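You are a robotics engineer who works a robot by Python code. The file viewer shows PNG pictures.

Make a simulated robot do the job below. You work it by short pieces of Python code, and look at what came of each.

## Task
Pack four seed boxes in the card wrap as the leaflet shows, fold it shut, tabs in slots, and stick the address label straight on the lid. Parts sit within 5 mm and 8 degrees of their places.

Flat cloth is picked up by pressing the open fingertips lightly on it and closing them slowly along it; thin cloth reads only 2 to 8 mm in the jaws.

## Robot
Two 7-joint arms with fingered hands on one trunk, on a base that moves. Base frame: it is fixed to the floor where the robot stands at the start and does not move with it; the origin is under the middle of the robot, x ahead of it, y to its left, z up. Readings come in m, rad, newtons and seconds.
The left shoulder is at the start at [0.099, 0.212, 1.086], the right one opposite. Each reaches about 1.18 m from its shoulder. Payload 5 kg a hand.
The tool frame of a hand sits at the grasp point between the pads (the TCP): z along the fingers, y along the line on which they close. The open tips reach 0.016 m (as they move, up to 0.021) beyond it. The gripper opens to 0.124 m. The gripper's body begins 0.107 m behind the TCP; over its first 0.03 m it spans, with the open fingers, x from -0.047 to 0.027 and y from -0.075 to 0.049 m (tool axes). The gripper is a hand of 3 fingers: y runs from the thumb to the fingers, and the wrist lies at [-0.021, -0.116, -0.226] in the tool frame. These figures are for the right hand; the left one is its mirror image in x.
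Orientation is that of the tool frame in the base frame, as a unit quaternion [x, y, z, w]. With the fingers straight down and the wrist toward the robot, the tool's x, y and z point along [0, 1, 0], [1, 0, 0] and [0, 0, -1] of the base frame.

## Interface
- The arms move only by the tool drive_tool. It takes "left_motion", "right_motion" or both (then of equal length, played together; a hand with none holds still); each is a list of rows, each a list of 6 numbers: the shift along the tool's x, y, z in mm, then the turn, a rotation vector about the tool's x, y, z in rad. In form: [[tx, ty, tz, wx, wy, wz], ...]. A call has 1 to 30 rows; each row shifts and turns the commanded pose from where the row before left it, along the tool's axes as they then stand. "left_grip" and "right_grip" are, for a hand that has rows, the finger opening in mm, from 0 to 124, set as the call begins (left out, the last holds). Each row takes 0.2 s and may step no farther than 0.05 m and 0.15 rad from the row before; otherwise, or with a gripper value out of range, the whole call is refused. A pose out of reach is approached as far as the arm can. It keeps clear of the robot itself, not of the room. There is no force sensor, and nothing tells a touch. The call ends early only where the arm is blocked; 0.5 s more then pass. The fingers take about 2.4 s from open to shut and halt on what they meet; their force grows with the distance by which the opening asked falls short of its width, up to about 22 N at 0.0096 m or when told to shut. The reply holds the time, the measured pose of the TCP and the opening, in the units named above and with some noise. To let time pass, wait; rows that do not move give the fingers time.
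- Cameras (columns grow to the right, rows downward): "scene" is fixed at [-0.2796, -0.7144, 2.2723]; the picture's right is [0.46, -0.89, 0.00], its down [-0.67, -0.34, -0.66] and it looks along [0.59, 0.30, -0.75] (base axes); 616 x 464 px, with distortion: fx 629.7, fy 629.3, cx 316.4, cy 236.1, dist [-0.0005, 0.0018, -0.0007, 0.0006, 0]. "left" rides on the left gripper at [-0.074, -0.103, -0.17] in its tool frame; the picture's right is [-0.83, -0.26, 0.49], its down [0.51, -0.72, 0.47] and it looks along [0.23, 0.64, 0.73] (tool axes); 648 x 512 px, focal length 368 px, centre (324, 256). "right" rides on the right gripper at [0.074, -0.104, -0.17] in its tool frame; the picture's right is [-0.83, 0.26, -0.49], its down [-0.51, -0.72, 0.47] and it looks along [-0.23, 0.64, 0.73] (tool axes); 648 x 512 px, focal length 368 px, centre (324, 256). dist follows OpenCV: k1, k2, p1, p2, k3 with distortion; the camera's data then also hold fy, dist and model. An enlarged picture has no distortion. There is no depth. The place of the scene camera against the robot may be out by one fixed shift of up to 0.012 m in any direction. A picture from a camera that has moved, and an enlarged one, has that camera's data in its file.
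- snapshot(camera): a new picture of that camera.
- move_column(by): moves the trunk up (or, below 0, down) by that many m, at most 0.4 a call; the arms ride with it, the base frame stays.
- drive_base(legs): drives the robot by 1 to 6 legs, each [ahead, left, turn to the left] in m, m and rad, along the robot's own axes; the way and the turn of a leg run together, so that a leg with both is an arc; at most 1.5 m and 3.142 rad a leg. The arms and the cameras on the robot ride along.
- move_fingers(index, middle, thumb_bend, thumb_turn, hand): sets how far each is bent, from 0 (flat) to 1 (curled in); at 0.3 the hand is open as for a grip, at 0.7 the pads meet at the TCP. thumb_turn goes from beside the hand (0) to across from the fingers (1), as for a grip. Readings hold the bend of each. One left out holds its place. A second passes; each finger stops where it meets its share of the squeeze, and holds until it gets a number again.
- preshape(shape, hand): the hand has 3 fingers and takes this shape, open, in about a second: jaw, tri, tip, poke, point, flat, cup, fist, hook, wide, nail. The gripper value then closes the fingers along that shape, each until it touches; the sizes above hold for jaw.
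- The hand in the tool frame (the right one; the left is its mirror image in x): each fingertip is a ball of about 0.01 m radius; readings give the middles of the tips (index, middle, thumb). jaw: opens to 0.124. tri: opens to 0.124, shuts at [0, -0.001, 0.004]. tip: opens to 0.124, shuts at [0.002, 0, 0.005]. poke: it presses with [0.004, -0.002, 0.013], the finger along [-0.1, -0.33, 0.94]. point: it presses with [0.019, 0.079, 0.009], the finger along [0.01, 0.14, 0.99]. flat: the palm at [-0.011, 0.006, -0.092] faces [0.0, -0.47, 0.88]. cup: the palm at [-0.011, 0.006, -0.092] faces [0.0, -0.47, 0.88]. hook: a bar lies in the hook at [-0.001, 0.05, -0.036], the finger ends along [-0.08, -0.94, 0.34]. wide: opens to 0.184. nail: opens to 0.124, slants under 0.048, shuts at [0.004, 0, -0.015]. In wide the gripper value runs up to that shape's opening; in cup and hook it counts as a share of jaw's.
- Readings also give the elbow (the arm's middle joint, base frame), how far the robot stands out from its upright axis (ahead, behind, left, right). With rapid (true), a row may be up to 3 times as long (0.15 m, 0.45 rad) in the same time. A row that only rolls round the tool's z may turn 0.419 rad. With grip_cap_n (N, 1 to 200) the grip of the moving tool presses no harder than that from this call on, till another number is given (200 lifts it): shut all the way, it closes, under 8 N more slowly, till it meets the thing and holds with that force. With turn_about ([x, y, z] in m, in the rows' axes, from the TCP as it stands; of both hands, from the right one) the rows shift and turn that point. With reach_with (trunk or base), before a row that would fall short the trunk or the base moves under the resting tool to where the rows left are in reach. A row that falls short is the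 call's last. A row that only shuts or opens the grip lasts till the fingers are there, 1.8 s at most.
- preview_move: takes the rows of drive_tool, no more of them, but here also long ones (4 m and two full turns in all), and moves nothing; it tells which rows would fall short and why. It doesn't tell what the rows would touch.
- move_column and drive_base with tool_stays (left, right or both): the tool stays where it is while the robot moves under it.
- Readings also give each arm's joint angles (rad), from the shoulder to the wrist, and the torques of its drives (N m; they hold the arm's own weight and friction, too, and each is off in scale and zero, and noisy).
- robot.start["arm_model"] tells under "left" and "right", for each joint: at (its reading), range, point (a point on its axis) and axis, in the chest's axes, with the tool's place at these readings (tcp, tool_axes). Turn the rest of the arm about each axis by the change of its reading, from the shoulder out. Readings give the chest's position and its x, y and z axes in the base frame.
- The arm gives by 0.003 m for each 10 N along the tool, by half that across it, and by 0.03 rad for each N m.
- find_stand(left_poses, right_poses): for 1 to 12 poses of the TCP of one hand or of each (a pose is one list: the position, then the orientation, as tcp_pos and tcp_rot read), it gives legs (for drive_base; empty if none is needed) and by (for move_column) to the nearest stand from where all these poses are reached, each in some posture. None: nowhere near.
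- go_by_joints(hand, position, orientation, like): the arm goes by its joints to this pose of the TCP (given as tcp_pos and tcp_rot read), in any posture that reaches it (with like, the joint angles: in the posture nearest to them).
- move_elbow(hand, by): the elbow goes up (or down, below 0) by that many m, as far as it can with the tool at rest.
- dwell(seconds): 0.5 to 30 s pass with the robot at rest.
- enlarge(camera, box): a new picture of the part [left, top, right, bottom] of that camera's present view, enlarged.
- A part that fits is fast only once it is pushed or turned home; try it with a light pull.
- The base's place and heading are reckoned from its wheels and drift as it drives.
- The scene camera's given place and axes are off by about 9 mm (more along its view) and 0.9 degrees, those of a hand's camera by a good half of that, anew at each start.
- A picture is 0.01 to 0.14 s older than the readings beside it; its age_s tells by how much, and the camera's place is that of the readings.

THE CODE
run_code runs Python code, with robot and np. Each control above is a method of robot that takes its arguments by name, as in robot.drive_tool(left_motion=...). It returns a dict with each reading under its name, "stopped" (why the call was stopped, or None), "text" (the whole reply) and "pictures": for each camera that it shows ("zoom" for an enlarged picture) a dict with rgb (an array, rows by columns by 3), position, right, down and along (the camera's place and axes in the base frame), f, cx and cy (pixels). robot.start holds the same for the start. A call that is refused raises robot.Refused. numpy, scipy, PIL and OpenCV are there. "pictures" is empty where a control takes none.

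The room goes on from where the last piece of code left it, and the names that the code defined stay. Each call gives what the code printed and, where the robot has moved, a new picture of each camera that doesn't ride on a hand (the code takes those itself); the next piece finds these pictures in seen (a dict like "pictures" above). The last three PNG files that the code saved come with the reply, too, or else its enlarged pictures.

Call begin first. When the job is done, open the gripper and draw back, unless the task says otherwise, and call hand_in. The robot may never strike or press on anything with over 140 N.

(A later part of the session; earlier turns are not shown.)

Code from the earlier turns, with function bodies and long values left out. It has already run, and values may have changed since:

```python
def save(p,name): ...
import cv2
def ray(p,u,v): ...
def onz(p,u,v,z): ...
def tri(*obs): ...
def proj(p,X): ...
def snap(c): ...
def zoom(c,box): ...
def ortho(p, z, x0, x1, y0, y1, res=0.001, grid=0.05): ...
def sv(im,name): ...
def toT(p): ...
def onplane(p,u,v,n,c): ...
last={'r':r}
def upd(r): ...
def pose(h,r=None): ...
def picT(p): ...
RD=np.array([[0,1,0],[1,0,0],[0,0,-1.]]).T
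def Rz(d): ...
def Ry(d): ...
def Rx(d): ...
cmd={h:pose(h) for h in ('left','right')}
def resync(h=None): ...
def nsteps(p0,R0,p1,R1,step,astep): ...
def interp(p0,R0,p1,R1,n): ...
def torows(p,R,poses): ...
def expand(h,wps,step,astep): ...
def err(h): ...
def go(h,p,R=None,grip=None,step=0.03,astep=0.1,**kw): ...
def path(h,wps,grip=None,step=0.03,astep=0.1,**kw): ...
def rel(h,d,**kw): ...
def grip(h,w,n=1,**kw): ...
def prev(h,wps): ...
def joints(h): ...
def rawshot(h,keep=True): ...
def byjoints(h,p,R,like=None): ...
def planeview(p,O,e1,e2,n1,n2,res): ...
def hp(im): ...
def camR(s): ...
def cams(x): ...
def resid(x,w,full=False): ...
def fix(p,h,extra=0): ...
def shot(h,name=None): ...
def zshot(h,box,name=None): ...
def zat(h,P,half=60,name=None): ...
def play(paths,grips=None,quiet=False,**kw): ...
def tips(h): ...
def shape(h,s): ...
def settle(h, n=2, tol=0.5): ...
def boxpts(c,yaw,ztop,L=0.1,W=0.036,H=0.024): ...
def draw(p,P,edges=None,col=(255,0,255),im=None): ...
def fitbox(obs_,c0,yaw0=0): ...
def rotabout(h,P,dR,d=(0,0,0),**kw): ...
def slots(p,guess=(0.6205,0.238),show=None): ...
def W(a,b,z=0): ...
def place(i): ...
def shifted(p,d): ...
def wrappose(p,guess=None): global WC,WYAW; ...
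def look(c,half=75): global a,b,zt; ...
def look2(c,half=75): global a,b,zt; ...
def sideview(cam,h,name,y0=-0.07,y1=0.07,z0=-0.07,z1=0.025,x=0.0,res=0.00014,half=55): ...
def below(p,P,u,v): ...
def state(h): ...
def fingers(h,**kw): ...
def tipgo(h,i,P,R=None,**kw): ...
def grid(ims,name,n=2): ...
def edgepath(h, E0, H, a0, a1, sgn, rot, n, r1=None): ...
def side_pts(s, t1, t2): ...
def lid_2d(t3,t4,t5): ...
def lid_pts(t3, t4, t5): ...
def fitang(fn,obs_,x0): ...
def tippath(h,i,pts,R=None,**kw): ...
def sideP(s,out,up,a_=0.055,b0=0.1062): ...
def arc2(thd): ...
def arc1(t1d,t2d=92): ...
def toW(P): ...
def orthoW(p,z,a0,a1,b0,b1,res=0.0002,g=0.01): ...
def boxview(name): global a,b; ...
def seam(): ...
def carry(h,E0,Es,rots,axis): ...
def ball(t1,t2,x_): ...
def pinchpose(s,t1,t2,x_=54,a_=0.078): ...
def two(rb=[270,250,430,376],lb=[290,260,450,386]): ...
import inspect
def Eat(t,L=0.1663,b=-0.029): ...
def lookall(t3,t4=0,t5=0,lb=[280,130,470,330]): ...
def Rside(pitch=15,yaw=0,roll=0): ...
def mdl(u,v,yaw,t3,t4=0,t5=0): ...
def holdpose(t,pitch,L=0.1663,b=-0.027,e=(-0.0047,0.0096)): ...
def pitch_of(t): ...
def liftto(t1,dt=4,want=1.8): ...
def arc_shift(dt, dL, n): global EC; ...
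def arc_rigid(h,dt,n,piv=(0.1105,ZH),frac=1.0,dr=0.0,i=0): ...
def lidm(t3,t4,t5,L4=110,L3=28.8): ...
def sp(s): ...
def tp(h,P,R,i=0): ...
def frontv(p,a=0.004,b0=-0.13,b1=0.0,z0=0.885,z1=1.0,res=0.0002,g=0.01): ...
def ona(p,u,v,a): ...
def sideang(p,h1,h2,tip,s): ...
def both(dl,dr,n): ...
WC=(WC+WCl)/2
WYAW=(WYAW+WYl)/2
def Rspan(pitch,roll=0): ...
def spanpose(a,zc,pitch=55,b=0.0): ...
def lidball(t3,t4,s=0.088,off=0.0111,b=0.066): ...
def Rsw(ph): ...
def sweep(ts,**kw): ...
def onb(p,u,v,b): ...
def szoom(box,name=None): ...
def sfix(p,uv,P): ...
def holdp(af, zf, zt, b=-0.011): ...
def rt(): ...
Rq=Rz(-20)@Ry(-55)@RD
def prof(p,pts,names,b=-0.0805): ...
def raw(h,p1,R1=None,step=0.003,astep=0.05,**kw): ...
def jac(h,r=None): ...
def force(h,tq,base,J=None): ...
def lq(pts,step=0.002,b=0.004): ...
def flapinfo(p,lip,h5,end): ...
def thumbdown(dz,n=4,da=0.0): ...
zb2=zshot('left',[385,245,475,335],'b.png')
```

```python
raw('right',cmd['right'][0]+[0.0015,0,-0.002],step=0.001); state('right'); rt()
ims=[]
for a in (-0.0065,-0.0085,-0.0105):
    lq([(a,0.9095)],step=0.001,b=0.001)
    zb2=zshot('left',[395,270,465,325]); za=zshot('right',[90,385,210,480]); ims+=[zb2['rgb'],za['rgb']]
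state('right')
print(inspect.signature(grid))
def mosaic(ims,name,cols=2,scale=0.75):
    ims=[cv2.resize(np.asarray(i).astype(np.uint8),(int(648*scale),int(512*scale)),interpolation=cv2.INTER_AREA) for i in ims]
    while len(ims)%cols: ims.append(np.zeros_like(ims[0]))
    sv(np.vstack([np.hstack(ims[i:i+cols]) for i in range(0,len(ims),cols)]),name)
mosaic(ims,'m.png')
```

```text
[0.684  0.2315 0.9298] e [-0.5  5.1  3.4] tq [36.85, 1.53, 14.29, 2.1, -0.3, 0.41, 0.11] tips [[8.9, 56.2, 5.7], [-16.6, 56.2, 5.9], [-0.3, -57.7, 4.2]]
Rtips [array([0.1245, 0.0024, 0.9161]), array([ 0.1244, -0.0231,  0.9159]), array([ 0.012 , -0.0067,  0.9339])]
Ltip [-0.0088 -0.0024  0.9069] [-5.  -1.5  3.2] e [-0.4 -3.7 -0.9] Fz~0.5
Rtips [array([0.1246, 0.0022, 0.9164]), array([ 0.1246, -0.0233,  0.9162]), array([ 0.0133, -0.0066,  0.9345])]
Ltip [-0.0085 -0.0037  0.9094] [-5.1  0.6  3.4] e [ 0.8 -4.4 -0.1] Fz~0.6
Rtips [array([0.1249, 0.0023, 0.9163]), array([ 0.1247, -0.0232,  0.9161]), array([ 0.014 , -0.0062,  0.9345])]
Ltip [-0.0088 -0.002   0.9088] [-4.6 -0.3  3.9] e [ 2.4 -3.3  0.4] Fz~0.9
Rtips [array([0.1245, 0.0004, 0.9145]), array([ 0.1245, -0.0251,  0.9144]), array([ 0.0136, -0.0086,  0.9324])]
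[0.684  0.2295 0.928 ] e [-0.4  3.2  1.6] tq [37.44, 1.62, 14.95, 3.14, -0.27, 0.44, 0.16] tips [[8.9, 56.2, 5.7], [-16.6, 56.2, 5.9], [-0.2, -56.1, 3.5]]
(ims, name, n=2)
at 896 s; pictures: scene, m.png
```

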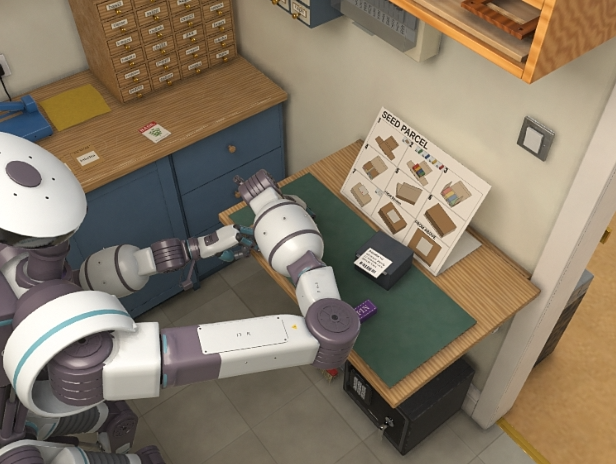

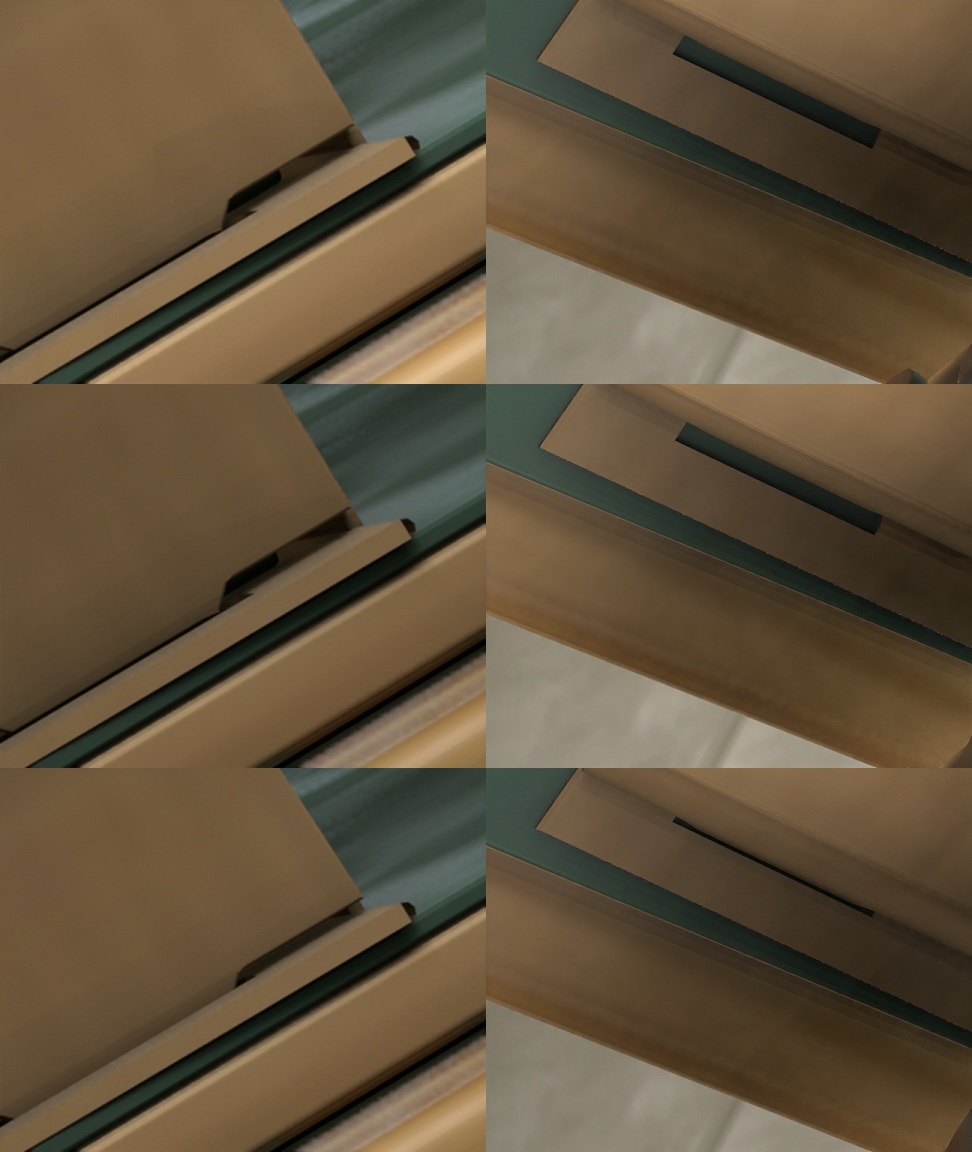

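```python
ims=[]
raw('right',cmd['right'][0]+[0.001,0,-0.005],step=0.001); state('right'); rt()
zb2=zshot('left',[395,270,465,325]); za=zshot('right',[90,385,210,480]); ims+=[zb2['rgb'],za['rgb']]
lq([(-0.016,0.9095),(-0.03,0.912)],step=0.002,b=0.001)
zb2=zat('left',W(0.003,-0.06,0.895),30); za=zshot('right',[90,385,210,480]); ims+=[zb2['rgb'],za['rgb']]
state('right'); mosaic(ims,'m.png'); pl=shot('left','l.png')
```

```text
[0.6859 0.232  0.9264] e [0.4 5.6 5. ] tq [34.12, 0.93, 11.88, 1.86, -0.01, 0.26, 0.07] tips [[8.9, 56.2, 5.7], [-16.6, 56.2, 5.9], [-0.8, -59.8, 2.1]]
Rtips [array([0.1262, 0.0029, 0.9122]), array([ 0.1261, -0.0226,  0.9119]), array([ 0.0121, -0.0068,  0.9335])]
Ltip [-0.0275 -0.003   0.9129] [-3.7  1.8  3.8] e [ 1.8 -4.7  0.2] Fz~0.7
Rtips [array([0.124 , 0.0023, 0.9125]), array([ 0.124 , -0.0232,  0.9122]), array([ 0.0112, -0.0068,  0.9327])]
[0.6837 0.2312 0.9268] e [-1.8  4.9  5.4] tq [34.21, 1.64, 12.42, 0.93, -1.08, 1.04, 0.44] tips [[8.9, 56.2, 5.7], [-16.6, 56.2, 5.9], [0.1, -58.3, 3.2]]
at 901 s; pictures: scene, m.png, l.png
```

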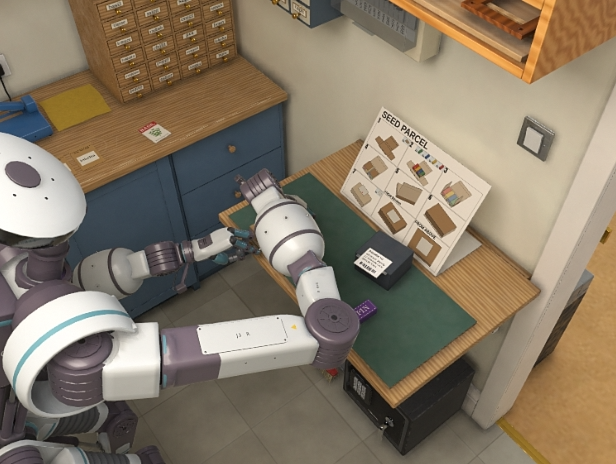

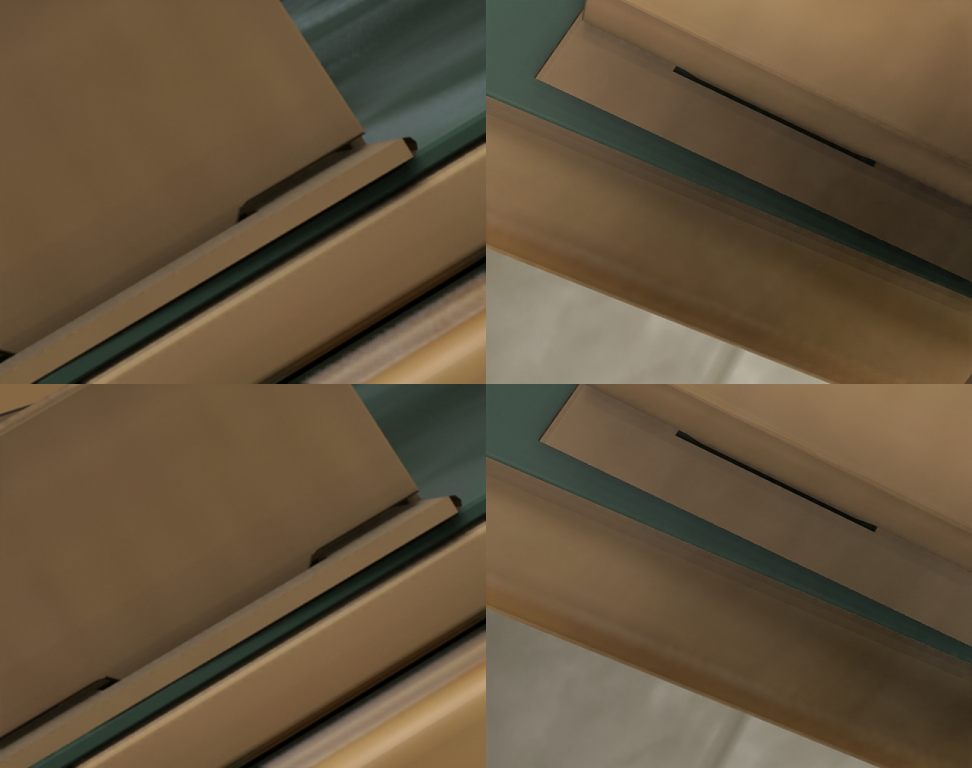

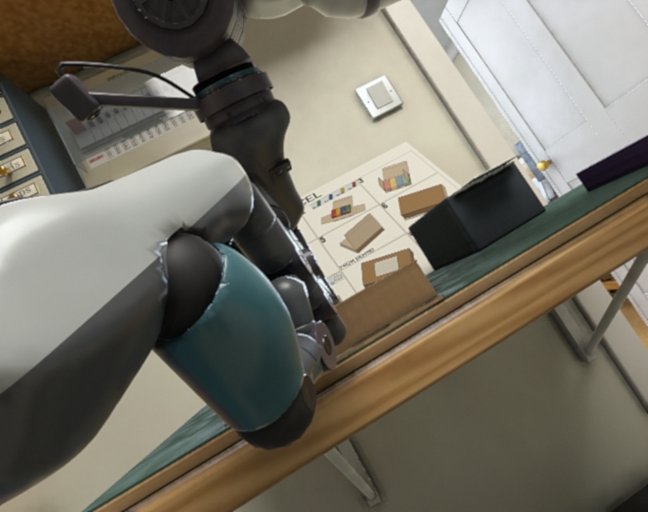

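```python
ims=[]
for d in ([0.001,0,0.005],[0.002,0,0.003],[0.002,0,0.004]):
    raw('right',cmd['right'][0]+d,step=0.001); state('right'); rt()
    zb2=zat('left',W(0.003,-0.06,0.905),40); za=zat('right',W(0.003,0.055,0.895),45); ims+=[zb2['rgb'],za['rgb']]
mosaic(ims,'m.png')
```

```text
[0.6852 0.2299 0.9281] e [-1.3  3.6  1.7] tq [36.75, 1.2, 14.42, 1.05, -0.98, 0.71, 0.28] tips [[8.9, 56.2, 5.7], [-16.6, 56.2, 5.9], [2.4, -53.9, 3.9]]
Rtips [array([0.1256, 0.0008, 0.9142]), array([ 0.1255, -0.0247,  0.914 ]), array([ 0.0169, -0.0056,  0.9322])]
[0.688  0.2304 0.9288] e [-0.5  4.1 -0.6] tq [38.82, 1.51, 16.04, 2.6, -0.62, 0.22, 0.12] tips [[8.9, 56.2, 5.7], [-16.6, 56.2, 5.9], [0.5, -55.8, 4.0]]
Rtips [array([0.1285, 0.0011, 0.9153]), array([ 0.1284, -0.0244,  0.9152]), array([ 0.0178, -0.0069,  0.9326])]
[0.6911 0.2313 0.9302] e [ 0.6  4.9 -3.2] tq [41.06, 0.94, 17.34, 2.34, -0.59, 0.47, 0.22] tips [[8.9, 56.2, 5.7], [-16.6, 56.2, 5.9], [0.4, -57.7, 4.0]]
Rtips [array([0.1316, 0.002 , 0.9171]), array([ 0.1316, -0.0235,  0.917 ]), array([ 0.019 , -0.0063,  0.9339])]
at 906 s; pictures: scene, m.png
```

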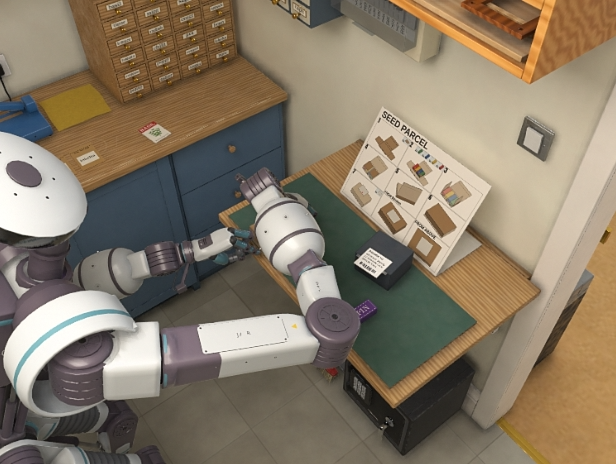

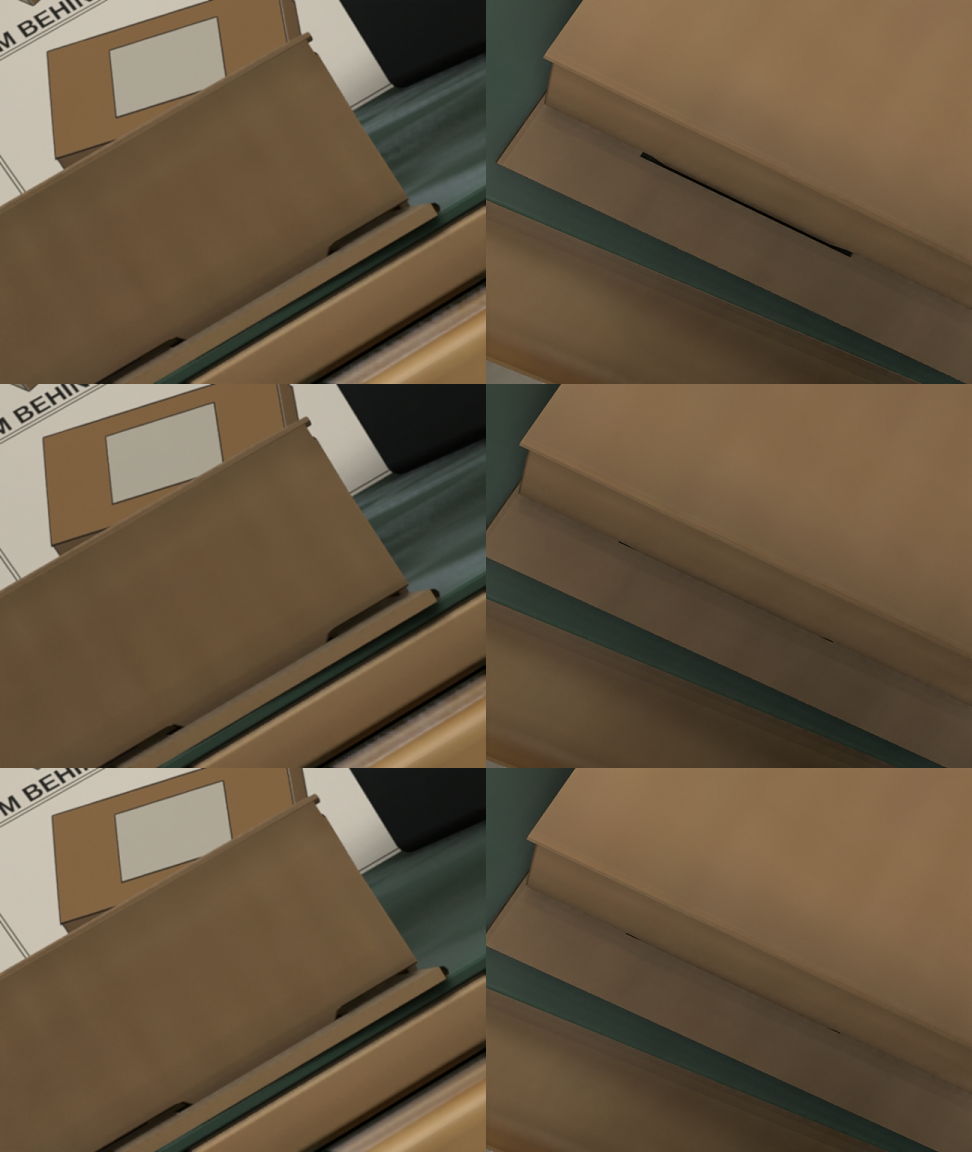

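```python
ims=[]
for d in ([0.0,0,0.003],[0.0,0,0.004],[0.0,0,0.006]):
    raw('right',cmd['right'][0]+d,step=0.001); state('right'); rt()
    zb2=zat('left',W(0.003,-0.045,0.912),55); za=zat('right',W(0.003,0.055,0.895),45); ims+=[zb2['rgb'],za['rgb']]
mosaic(ims,'m.png')
```

```text
[0.6903 0.2321 0.9351] e [-0.2  5.8 -1.3] tq [40.44, 1.7, 17.16, 2.54, -0.53, 0.52, 0.18] tips [[8.9, 56.2, 5.7], [-16.6, 56.2, 5.9], [0.4, -57.7, 4.0]]
Rtips [array([0.1309, 0.0029, 0.922 ]), array([ 0.1309, -0.0226,  0.9219]), array([ 0.0182, -0.0054,  0.9388])]
[0.691  0.2302 0.9389] e [ 0.5  3.8 -1.5] tq [40.85, 0.78, 17.38, 2.22, -0.51, 0.49, 0.18] tips [[8.9, 56.2, 5.7], [-16.6, 56.2, 5.9], [0.7, -57.4, 4.0]]
Rtips [array([0.1316, 0.0009, 0.9258]), array([ 0.1315, -0.0246,  0.9257]), array([ 0.0192, -0.0071,  0.9425])]
[0.6907 0.2318 0.9457] e [ 0.2  5.4 -0.7] tq [40.81, 0.66, 17.22, 2.28, -0.59, 0.52, 0.23] tips [[8.9, 56.2, 5.7], [-16.6, 56.2, 5.9], [0.7, -57.4, 4.0]]
Rtips [array([0.1313, 0.0025, 0.9326]), array([ 0.1312, -0.023 ,  0.9325]), array([ 0.0189, -0.0055,  0.9493])]
at 909 s; pictures: scene, m.png
```

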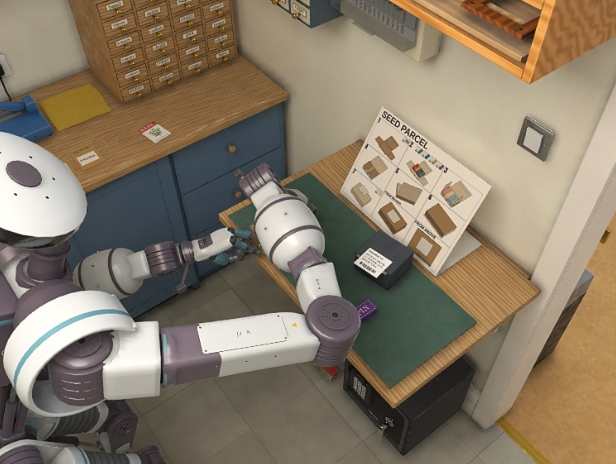

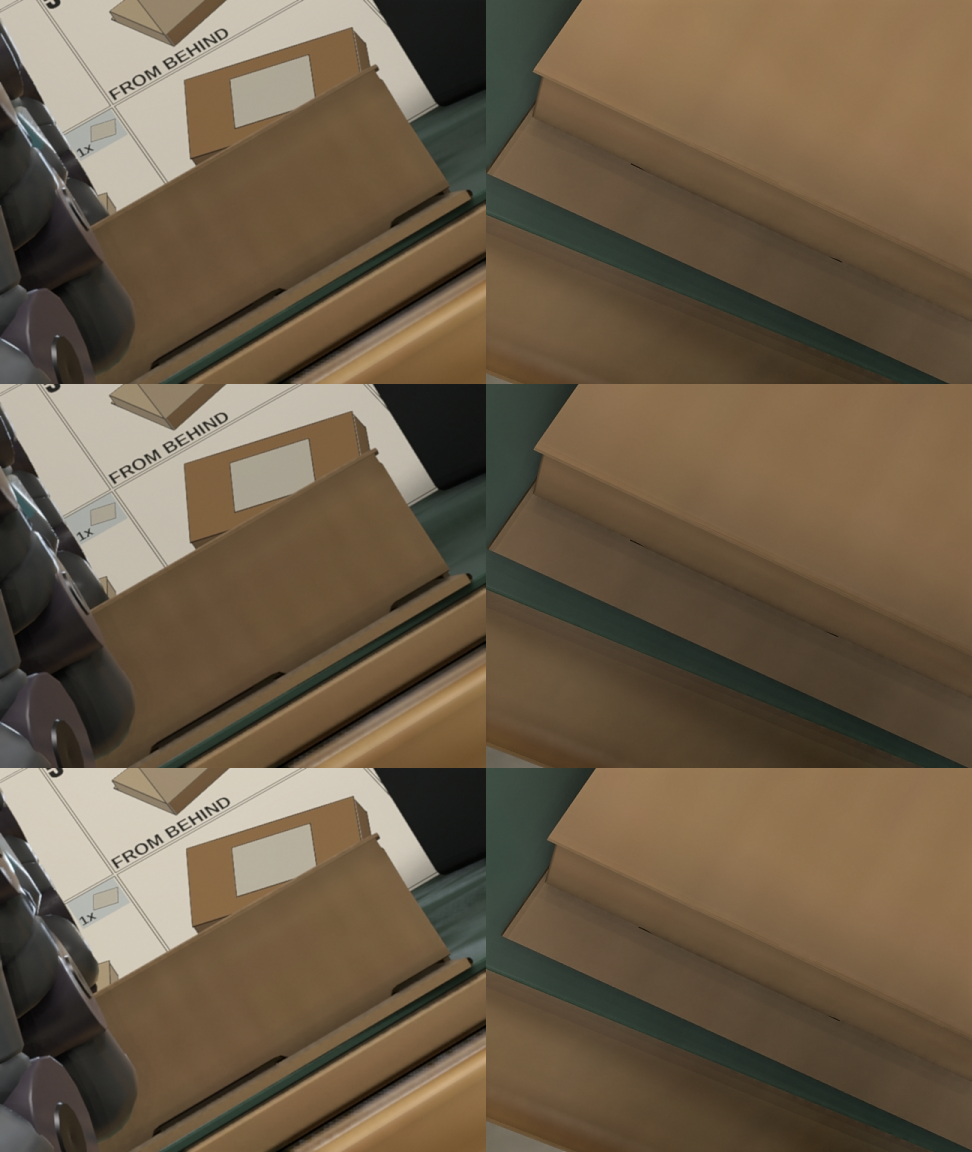

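```python
rel('right',[0,0,0.08],step=0.015,quiet=True)
path('right',[([0.66,0.06,1.07],Rz(50)@RD)],step=0.025)
path('left',[tp('left',W(-0.05,0.01,0.95),Rq),tp('left',W(-0.04,0.10,0.98),Rz(-55)@Ry(-53)@RD)],step=0.015,astep=0.06); joints('left')
upd(robot.move_elbow(hand='left',by=0.15)); joints('left')
pl=shot('left','l.png'); zr=zat('right',W(0.055,0,0.91),130,'zr.png'); ps=szoom([235,200,335,280],'s.png')
```

```text
right at [0.6618 0.0645 1.0698] err [ 1.8  4.5 -0.2] [ 0.2 -0.  -0.1] w 0.0932
left at [0.5746 0.3398 0.9792] err [ 0.4 -2.9 -1.6] [ 0.3 -0.3  0.3] w 0.0
left [0.77, 1.262, -0.749, 2.131, 0.182, 0.267, 0.901] elbow [0.1069 0.8255 1.1116]
left [2.149, 1.278, -2.328, 2.129, 1.134, 0.546, 0.086] elbow [0.1928 0.8295 1.2614]
at 921 s; pictures: scene, l.png, zr.png, s.png
```

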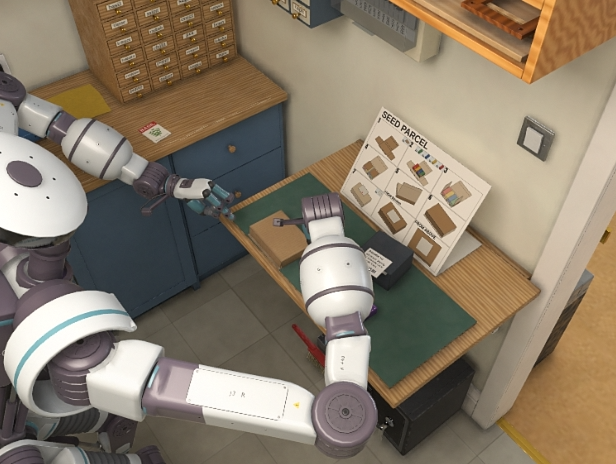

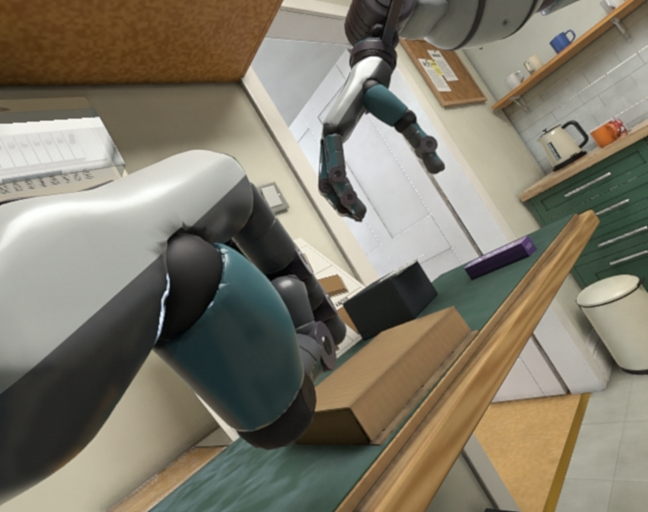

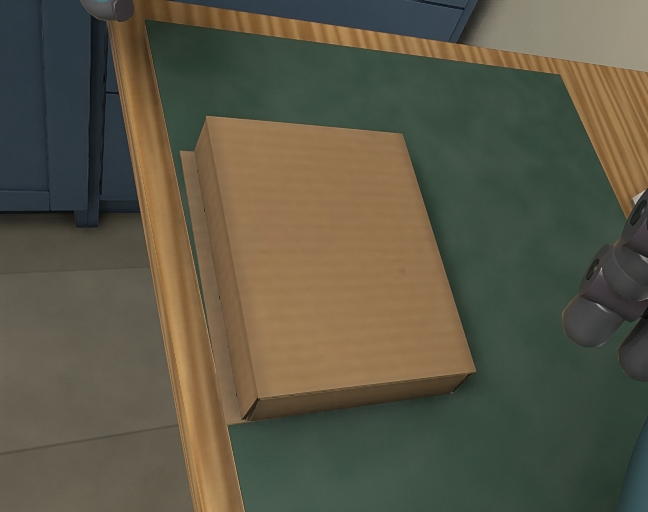

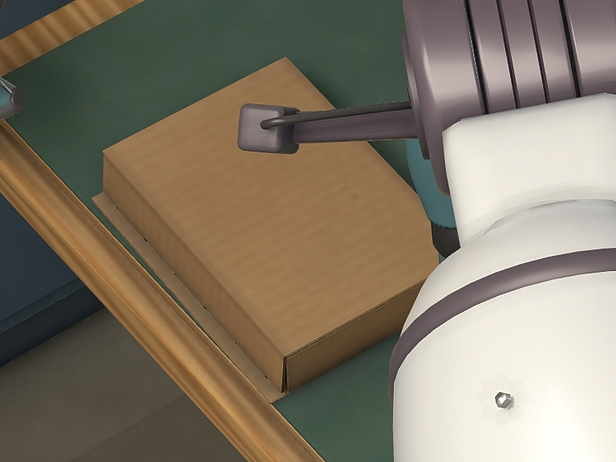

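```python
Rv=Rz(-90)@Ry(-50)@RD
path('left',[tp('left',W(0.05,0.15,0.98),Rz(-75)@Ry(-50)@RD),tp('left',W(0.165,0.125,0.93),Rv)],step=0.02); joints('left')
zl=zat('left',W(0.055,0.08,0.907),90,'zl.png')
za=zat('left',W(0.005,0.08,0.907),34,'a.png'); zb=zat('left',W(0.112,0.08,0.907),34,'b.png')
```

```text
left at [0.7828 0.3635 0.9315] err [ 0.7 -4.2  0.4] [ 0.  -0.5  0.1] w 0.0
left [1.909, 0.679, -2.112, 0.974, 0.365, 1.361, 1.025] elbow [0.4184 0.6584 1.2037]
at 924 s; pictures: scene, zl.png, a.png, b.png
```

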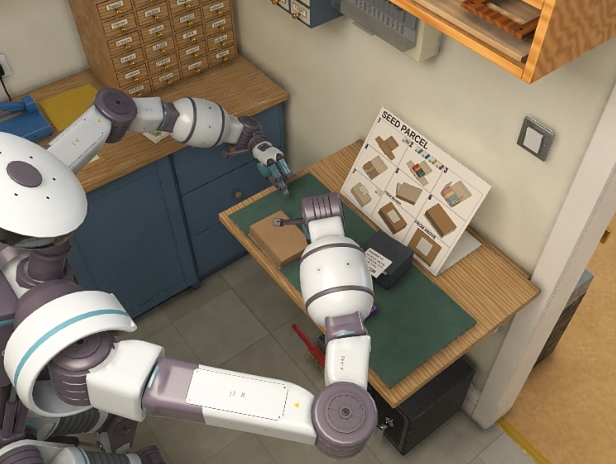

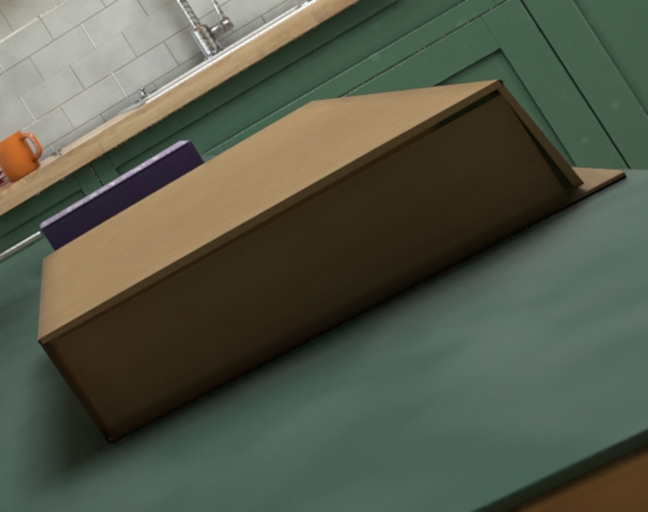

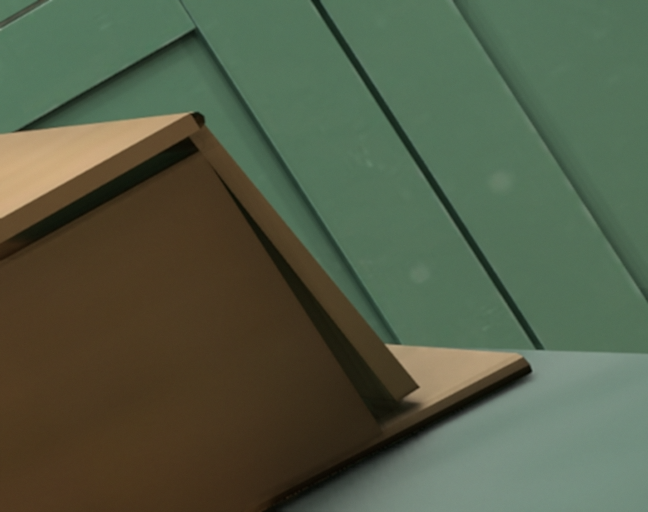

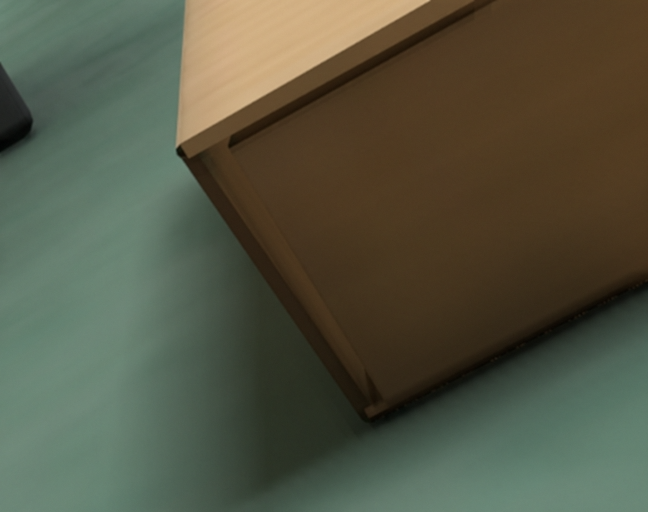

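```python
def sidev(p,b=0.081,a0=-0.015,a1=0.13,z0=0.885,z1=0.93,res=0.00013,g=0.005,gain=2.0):
    As=np.arange(a1,a0,-res); zs=np.arange(z1,z0,-res); A,Z=np.meshgrid(As,zs)
    P=WC+np.stack([A.ravel(),np.full(A.size,b),Z.ravel()],1)@Rz(WYAW).T
    uv=proj(p,P).astype(np.float32)
    im=cv2.remap(np.asarray(p['rgb']).astype(np.uint8),uv[:,0].reshape(A.shape),uv[:,1].reshape(A.shape),cv2.INTER_CUBIC)
    im=np.ascontiguousarray((255*(im/255.)**(1/gain)).astype(np.uint8))
    for z_ in np.arange(np.ceil(z0/g)*g,z1,g):
        r=int(round((z1-z_)/res)); cv2.putText(im,'%d'%round(z_*1000),(2,r+4),0,0.35,(255,0,0),1)
        for a in np.arange(np.ceil(a0/g)*g,a1,g): cv2.drawMarker(im,(int(round((a1-a)/res)),r),(0,255,255),cv2.MARKER_CROSS,3,1)
    for a in np.arange(np.ceil(a0/0.01)*0.01,a1,0.01): cv2.putText(im,'%d'%round(a*1000),(int(round((a1-a)/res))-8,12),0,0.35,(255,0,0),1)
    return im
sv(sidev(zl),'sv.png')
A=[onb(za,*uv,0.081) for uv in [(203,128),(418,387),(222,176),(380,425),(519,355),(195,113)]]
B=[onb(zb,*uv,0.081) for uv in [(184,160),(363,412),(229,148),(376,400),(180,148)]]
ang=lambda p,q: np.degrees(np.arctan2(q[2]-p[2],q[0]-p[0]))
print(np.round(A,4),np.round(B,4))
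print('flap',ang(A[1],A[0]),'wall front',ang(A[3],A[2]),'back',ang(B[1],B[0]),'wall rear',ang(B[3],B[2]),'lid',ang(A[5],B[4]))
```

```text
[[ 0.0075  0.081   0.9211]
 [ 0.0046  0.081   0.8951]
 [ 0.0082  0.081   0.917 ]
 [ 0.0083  0.081   0.8939]
 [-0.0025  0.081   0.8936]
 [ 0.0074  0.081   0.9224]] [[0.1179 0.081  0.9213]
 [0.1162 0.081  0.8944]
 [0.114  0.081  0.9202]
 [0.1147 0.081  0.8948]
 [0.1176 0.081  0.9223]]
flap 83.62985851820027 wall front 90.24230641590074 back 86.39867167526558 wall rear 91.55022572593488 lid -0.03547234978834823
at 924 s; pictures: sv.png
```

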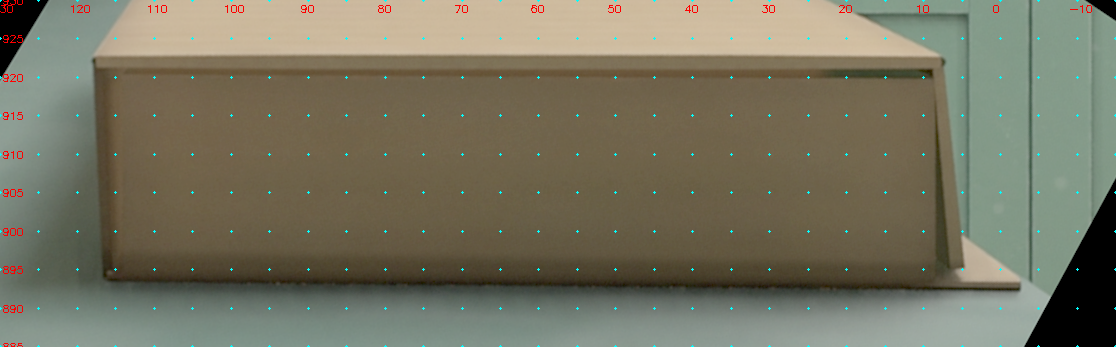

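```python
path('left',[tp('left',W(0.10,0.16,1.0),Rz(-70)@Ry(-35)@RD),([0.64,0.42,1.08],Rz(-50)@RD)],step=0.025)
path('right',[([0.74,0.0,1.09],Rz(10)@Ry(-25)@RD)],step=0.025); joints('right')
pr=shot('right','r.png')
zr=zshot('right',[130,90,400,303],'zr.png')
zl=zat('left',np.array([0.80,-0.025,0.96]),55,'zl.png')
```

```text
left at [0.6431 0.4149 1.078 ] err [ 3.1 -5.1 -2. ] [-0.3 -0.4 -0.3] w 0.0
right at [0.74   0.0066 1.089 ] err [ 0.   6.6 -1. ] [ 0.1 -0.3 -0.1] w 0.0932
right [1.653, 1.002, -1.196, 2.152, 0.527, -1.126, 1.1] elbow [ 0.3242 -0.4292  1.1781]
at 929 s; pictures: scene, r.png, zr.png, zl.png
```

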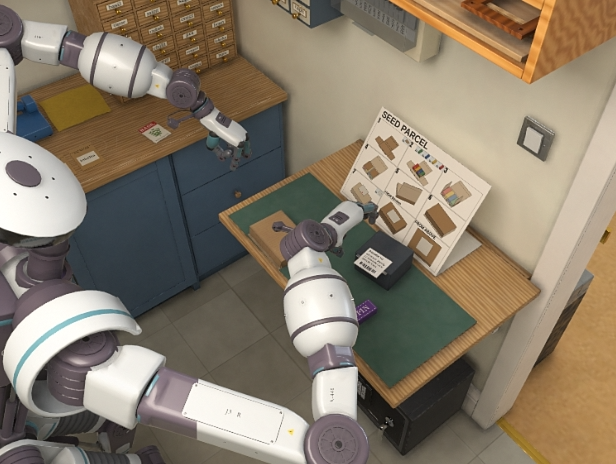

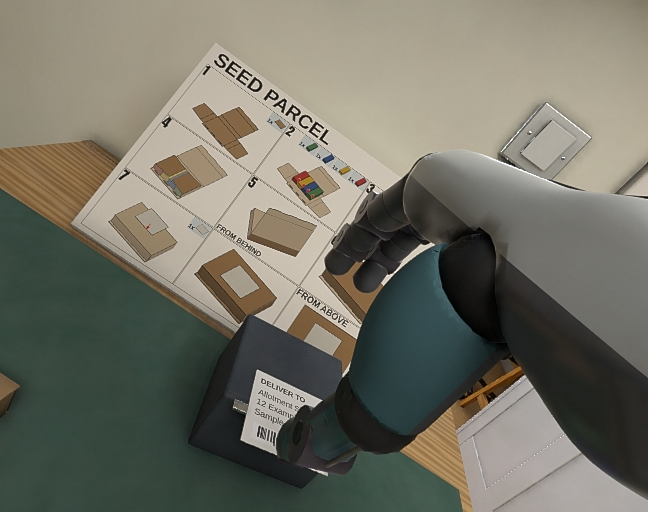

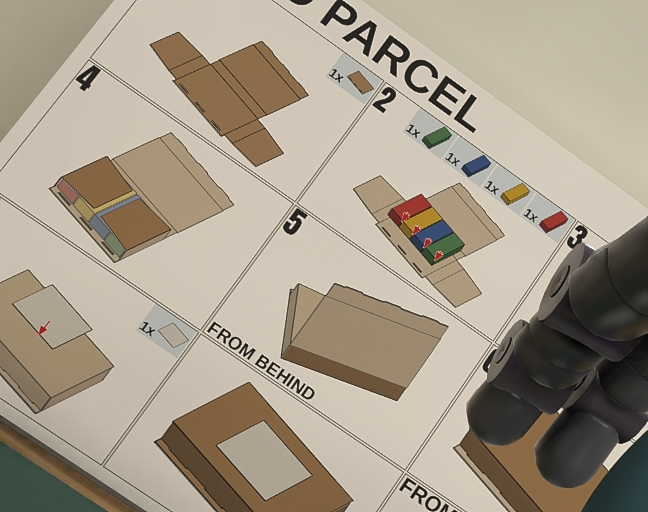

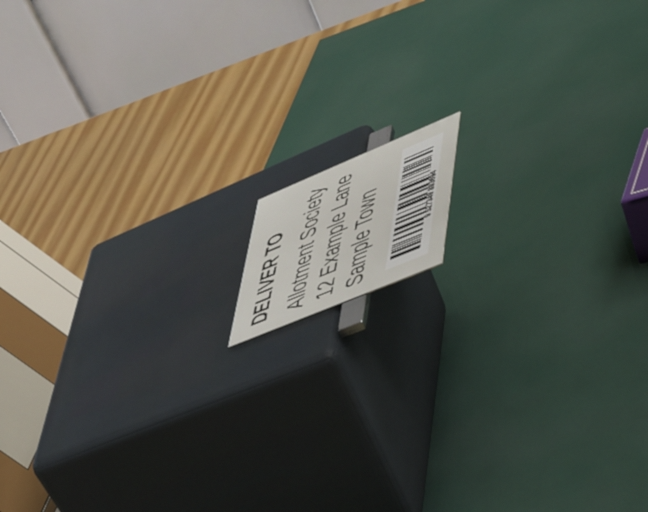

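```python
path('right',[([0.76,-0.13,1.09],Rz(5)@Ry(-25)@RD)],step=0.025)
pr=shot('right','r.png')
z1=zat('right',np.array([0.80,-0.025,0.96]),70,'z1.png')
z2=zat('right',np.array([0.965,-0.05,0.93]),60,'z2.png')
```

```text
right at [ 0.7599 -0.1256  1.0897] err [-0.1  4.4 -0.3] [0.2 0.1 0.2] w 0.0932
at 931 s; pictures: scene, r.png, z1.png, z2.png
```

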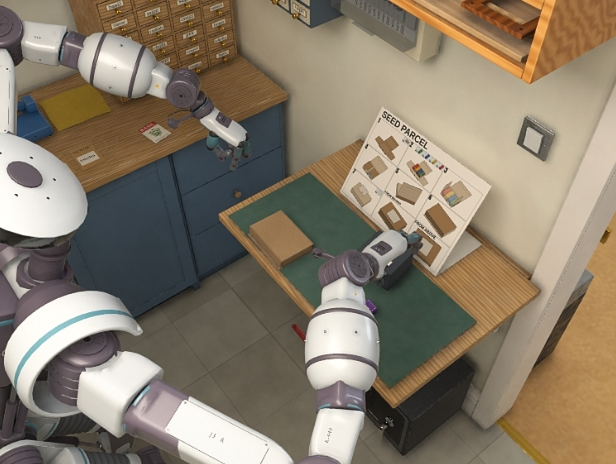

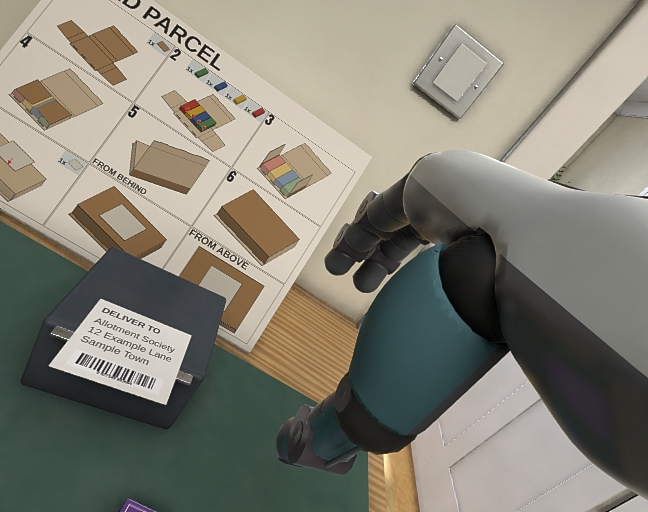

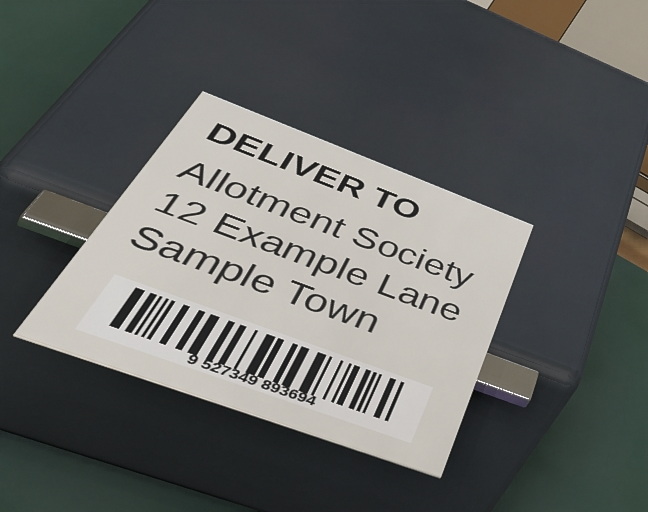

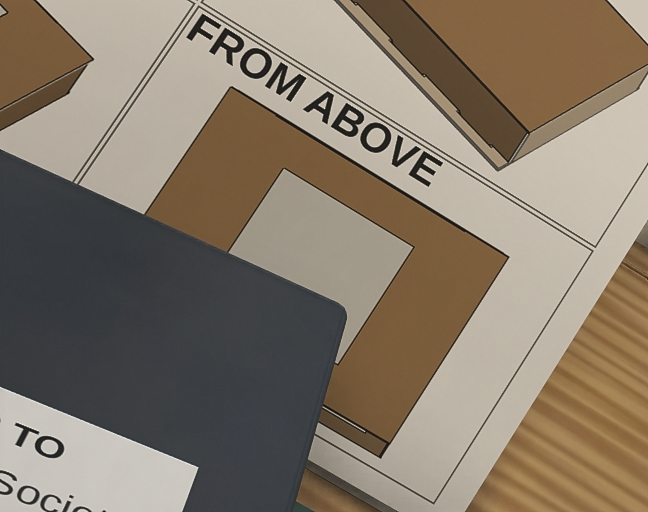

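```python
def onplane(p,u,v,P0,n):
    o,d=ray(p,u,v); return o+d*((P0-o)@n)/(d@n)
e2=np.array([0.151,0,0.255]); e2/=np.linalg.norm(e2); n=np.cross([0,1,0],e2)
Q=np.array([onplane(z2,*uv,np.array([0.938,0,0.881]),n) for uv in [(232,87),(509,257),(389,443),(284,168),(414,247),(338,364),(381,457)]])
ex=(Q[1]-Q[0]); ey=(Q[2]-Q[1]); print('lid aspect',np.linalg.norm(ex)/np.linalg.norm(ey),'angle',np.degrees(np.arccos(ex@ey/np.linalg.norm(ex)/np.linalg.norm(ey))))
for q in Q[3:]: print(np.linalg.lstsq(np.c_[ex,ey],q-Q[0],rcond=None)[0]*[163,110.5])
cl=[(229,347),(258,198),(461,111),(443,263)]; cr=[(203,91),(533,226),(441,478),(13,336)]
LC=[]
for a_,b_ in zip(cl,cr):
    x,r_=tri((zl,*a_),(z1,*b_)); print(np.round(x,4),r_); LC.append(x)
LC=np.array(LC); print([round(np.linalg.norm(LC[i]-LC[(i+1)%4])*1000,1) for i in range(4)])
for uv in [(45,191),(20,218),(538,373),(529,398)]: print('bar',np.round(onz(z1,*uv,LC[:,2].mean()-0.001),4))
```

```text
lid aspect 1.463836724996913 angle 90.39255834778663
[43.3985 20.7385]
[119.4328  20.6942]
[119.6999  89.7888]
[163.4398 118.4041]
[0.8177 0.0179 0.9664] [0.7, 0.7]
[ 0.8323 -0.057   0.9667] [1.2, 1.2]
[ 0.7633 -0.0705  0.9665] [0.9, 0.9]
[0.7485 0.0043 0.9664] [0.8, 0.8]
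[np.float64(76.2), np.float64(70.3), np.float64(76.2), np.float64(70.5)]
bar [0.7765 0.0215 0.9655]
bar [0.7689 0.0203 0.9655]
bar [ 0.7954 -0.0759  0.9655]
bar [ 0.7887 -0.077   0.9655]
at 931 s; pictures: none, as the robot has not moved
```

```python
near=(LC[2]+LC[3])/2; far=(LC[0]+LC[1])/2; ld=(far-near); ld[2]=0; ld/=np.linalg.norm(ld); LYAW=np.degrees(np.arctan2(ld[1],ld[0])); print(near,LYAW)
Rg=Rz(LYAW)@Ry(-72)@RD
lat=np.array([-ld[1],ld[0],0])
G=near+ld*0.009+lat*0.004   # TCP at the pinch: tips lie 4.5 mm ahead
wr=[([0.70,-0.08,1.08],Rz(8)@Ry(-45)@RD),(G-ld*0.07+[0,0,0.05],Rg),(G-ld*0.05,Rg)]
print(prev('right',wr+[(G,Rg),(G+[-0.02,0,0.04],Rg),(W(0.03,0,1.0),Ry(-65)@RD),(W(0.03,0,0.948),Ry(-65)@RD)]))
path('right',wr[:2],grip=34,step=0.02,astep=0.06); joints('right')
pr=shot('right','r.png'); pl=shot('left','l.png')
```

```text
[ 0.7559 -0.0331  0.9665] 11.103838489399998
every row is in reach
right fingertips at the last pose, as now bent (base frame): [[0.717, -0.048, 0.996], [0.707, -0.071, 0.996], [0.669, -0.036, 0.894]]
right at [ 0.6951 -0.037   1.0162] err [-0.1  3.9 -0.3] [ 0.1 -0.   0. ] w 0.0318
right [1.04, 1.11, -1.155, 2.149, -1.148, -0.963, 2.054] elbow [ 0.2047 -0.4584  1.0712]
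at 934 s; pictures: scene, r.png, l.png
```

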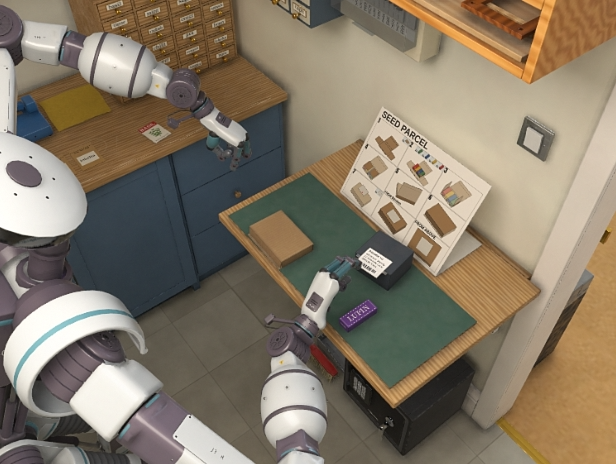

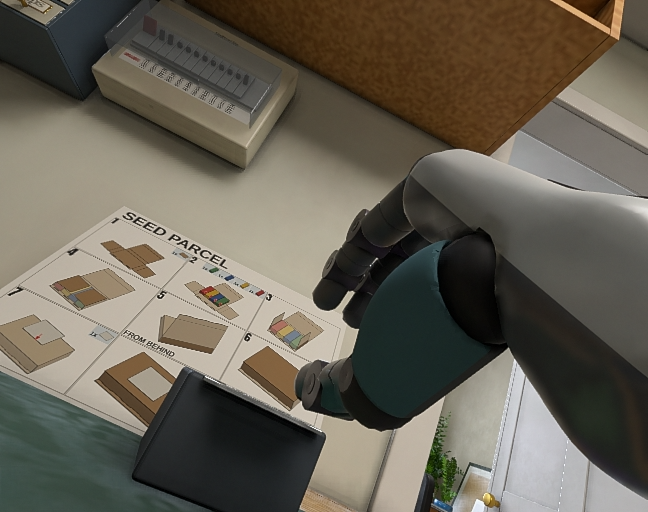

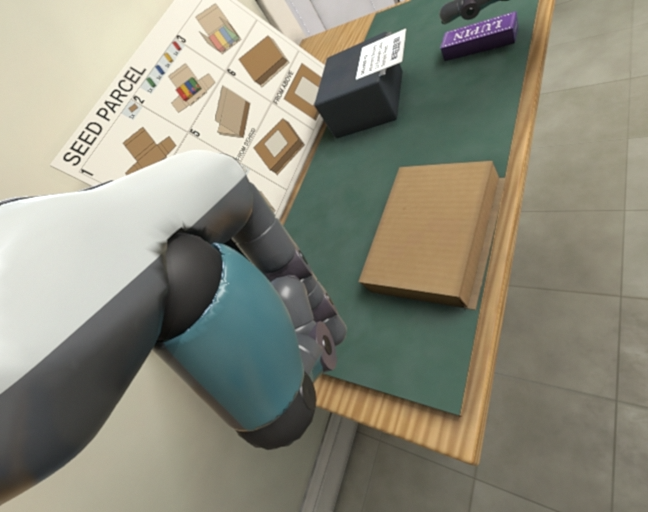

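```python
z3=zat('right',near,50,'z3.png')
wl=[([0.74,0.30,1.05],Rz(-75)@Ry(-35)@RD),([0.83,0.15,0.975],Rv)]
print(prev('left',wl))
path('left',wl,step=0.025); joints('left')
z4=zat('left',near,60,'z4.png'); pl=shot('left','l.png')
```

```text
every row is in reach
left fingertips at the last pose, as now bent (base frame): [[0.812, -0.211, 0.974], [0.848, -0.173, 1.009], [0.827, -0.168, 1.005]]
left at [0.8292 0.1465 0.9754] err [-0.8 -3.5  0.4] [ 0.4 -0.2 -0.3] w 0.0
left [1.674, 0.463, -1.443, 0.967, -0.202, 1.084, 1.388] elbow [0.4539 0.5689 1.1241]
at 938 s; pictures: scene, z3.png, z4.png, l.png
```

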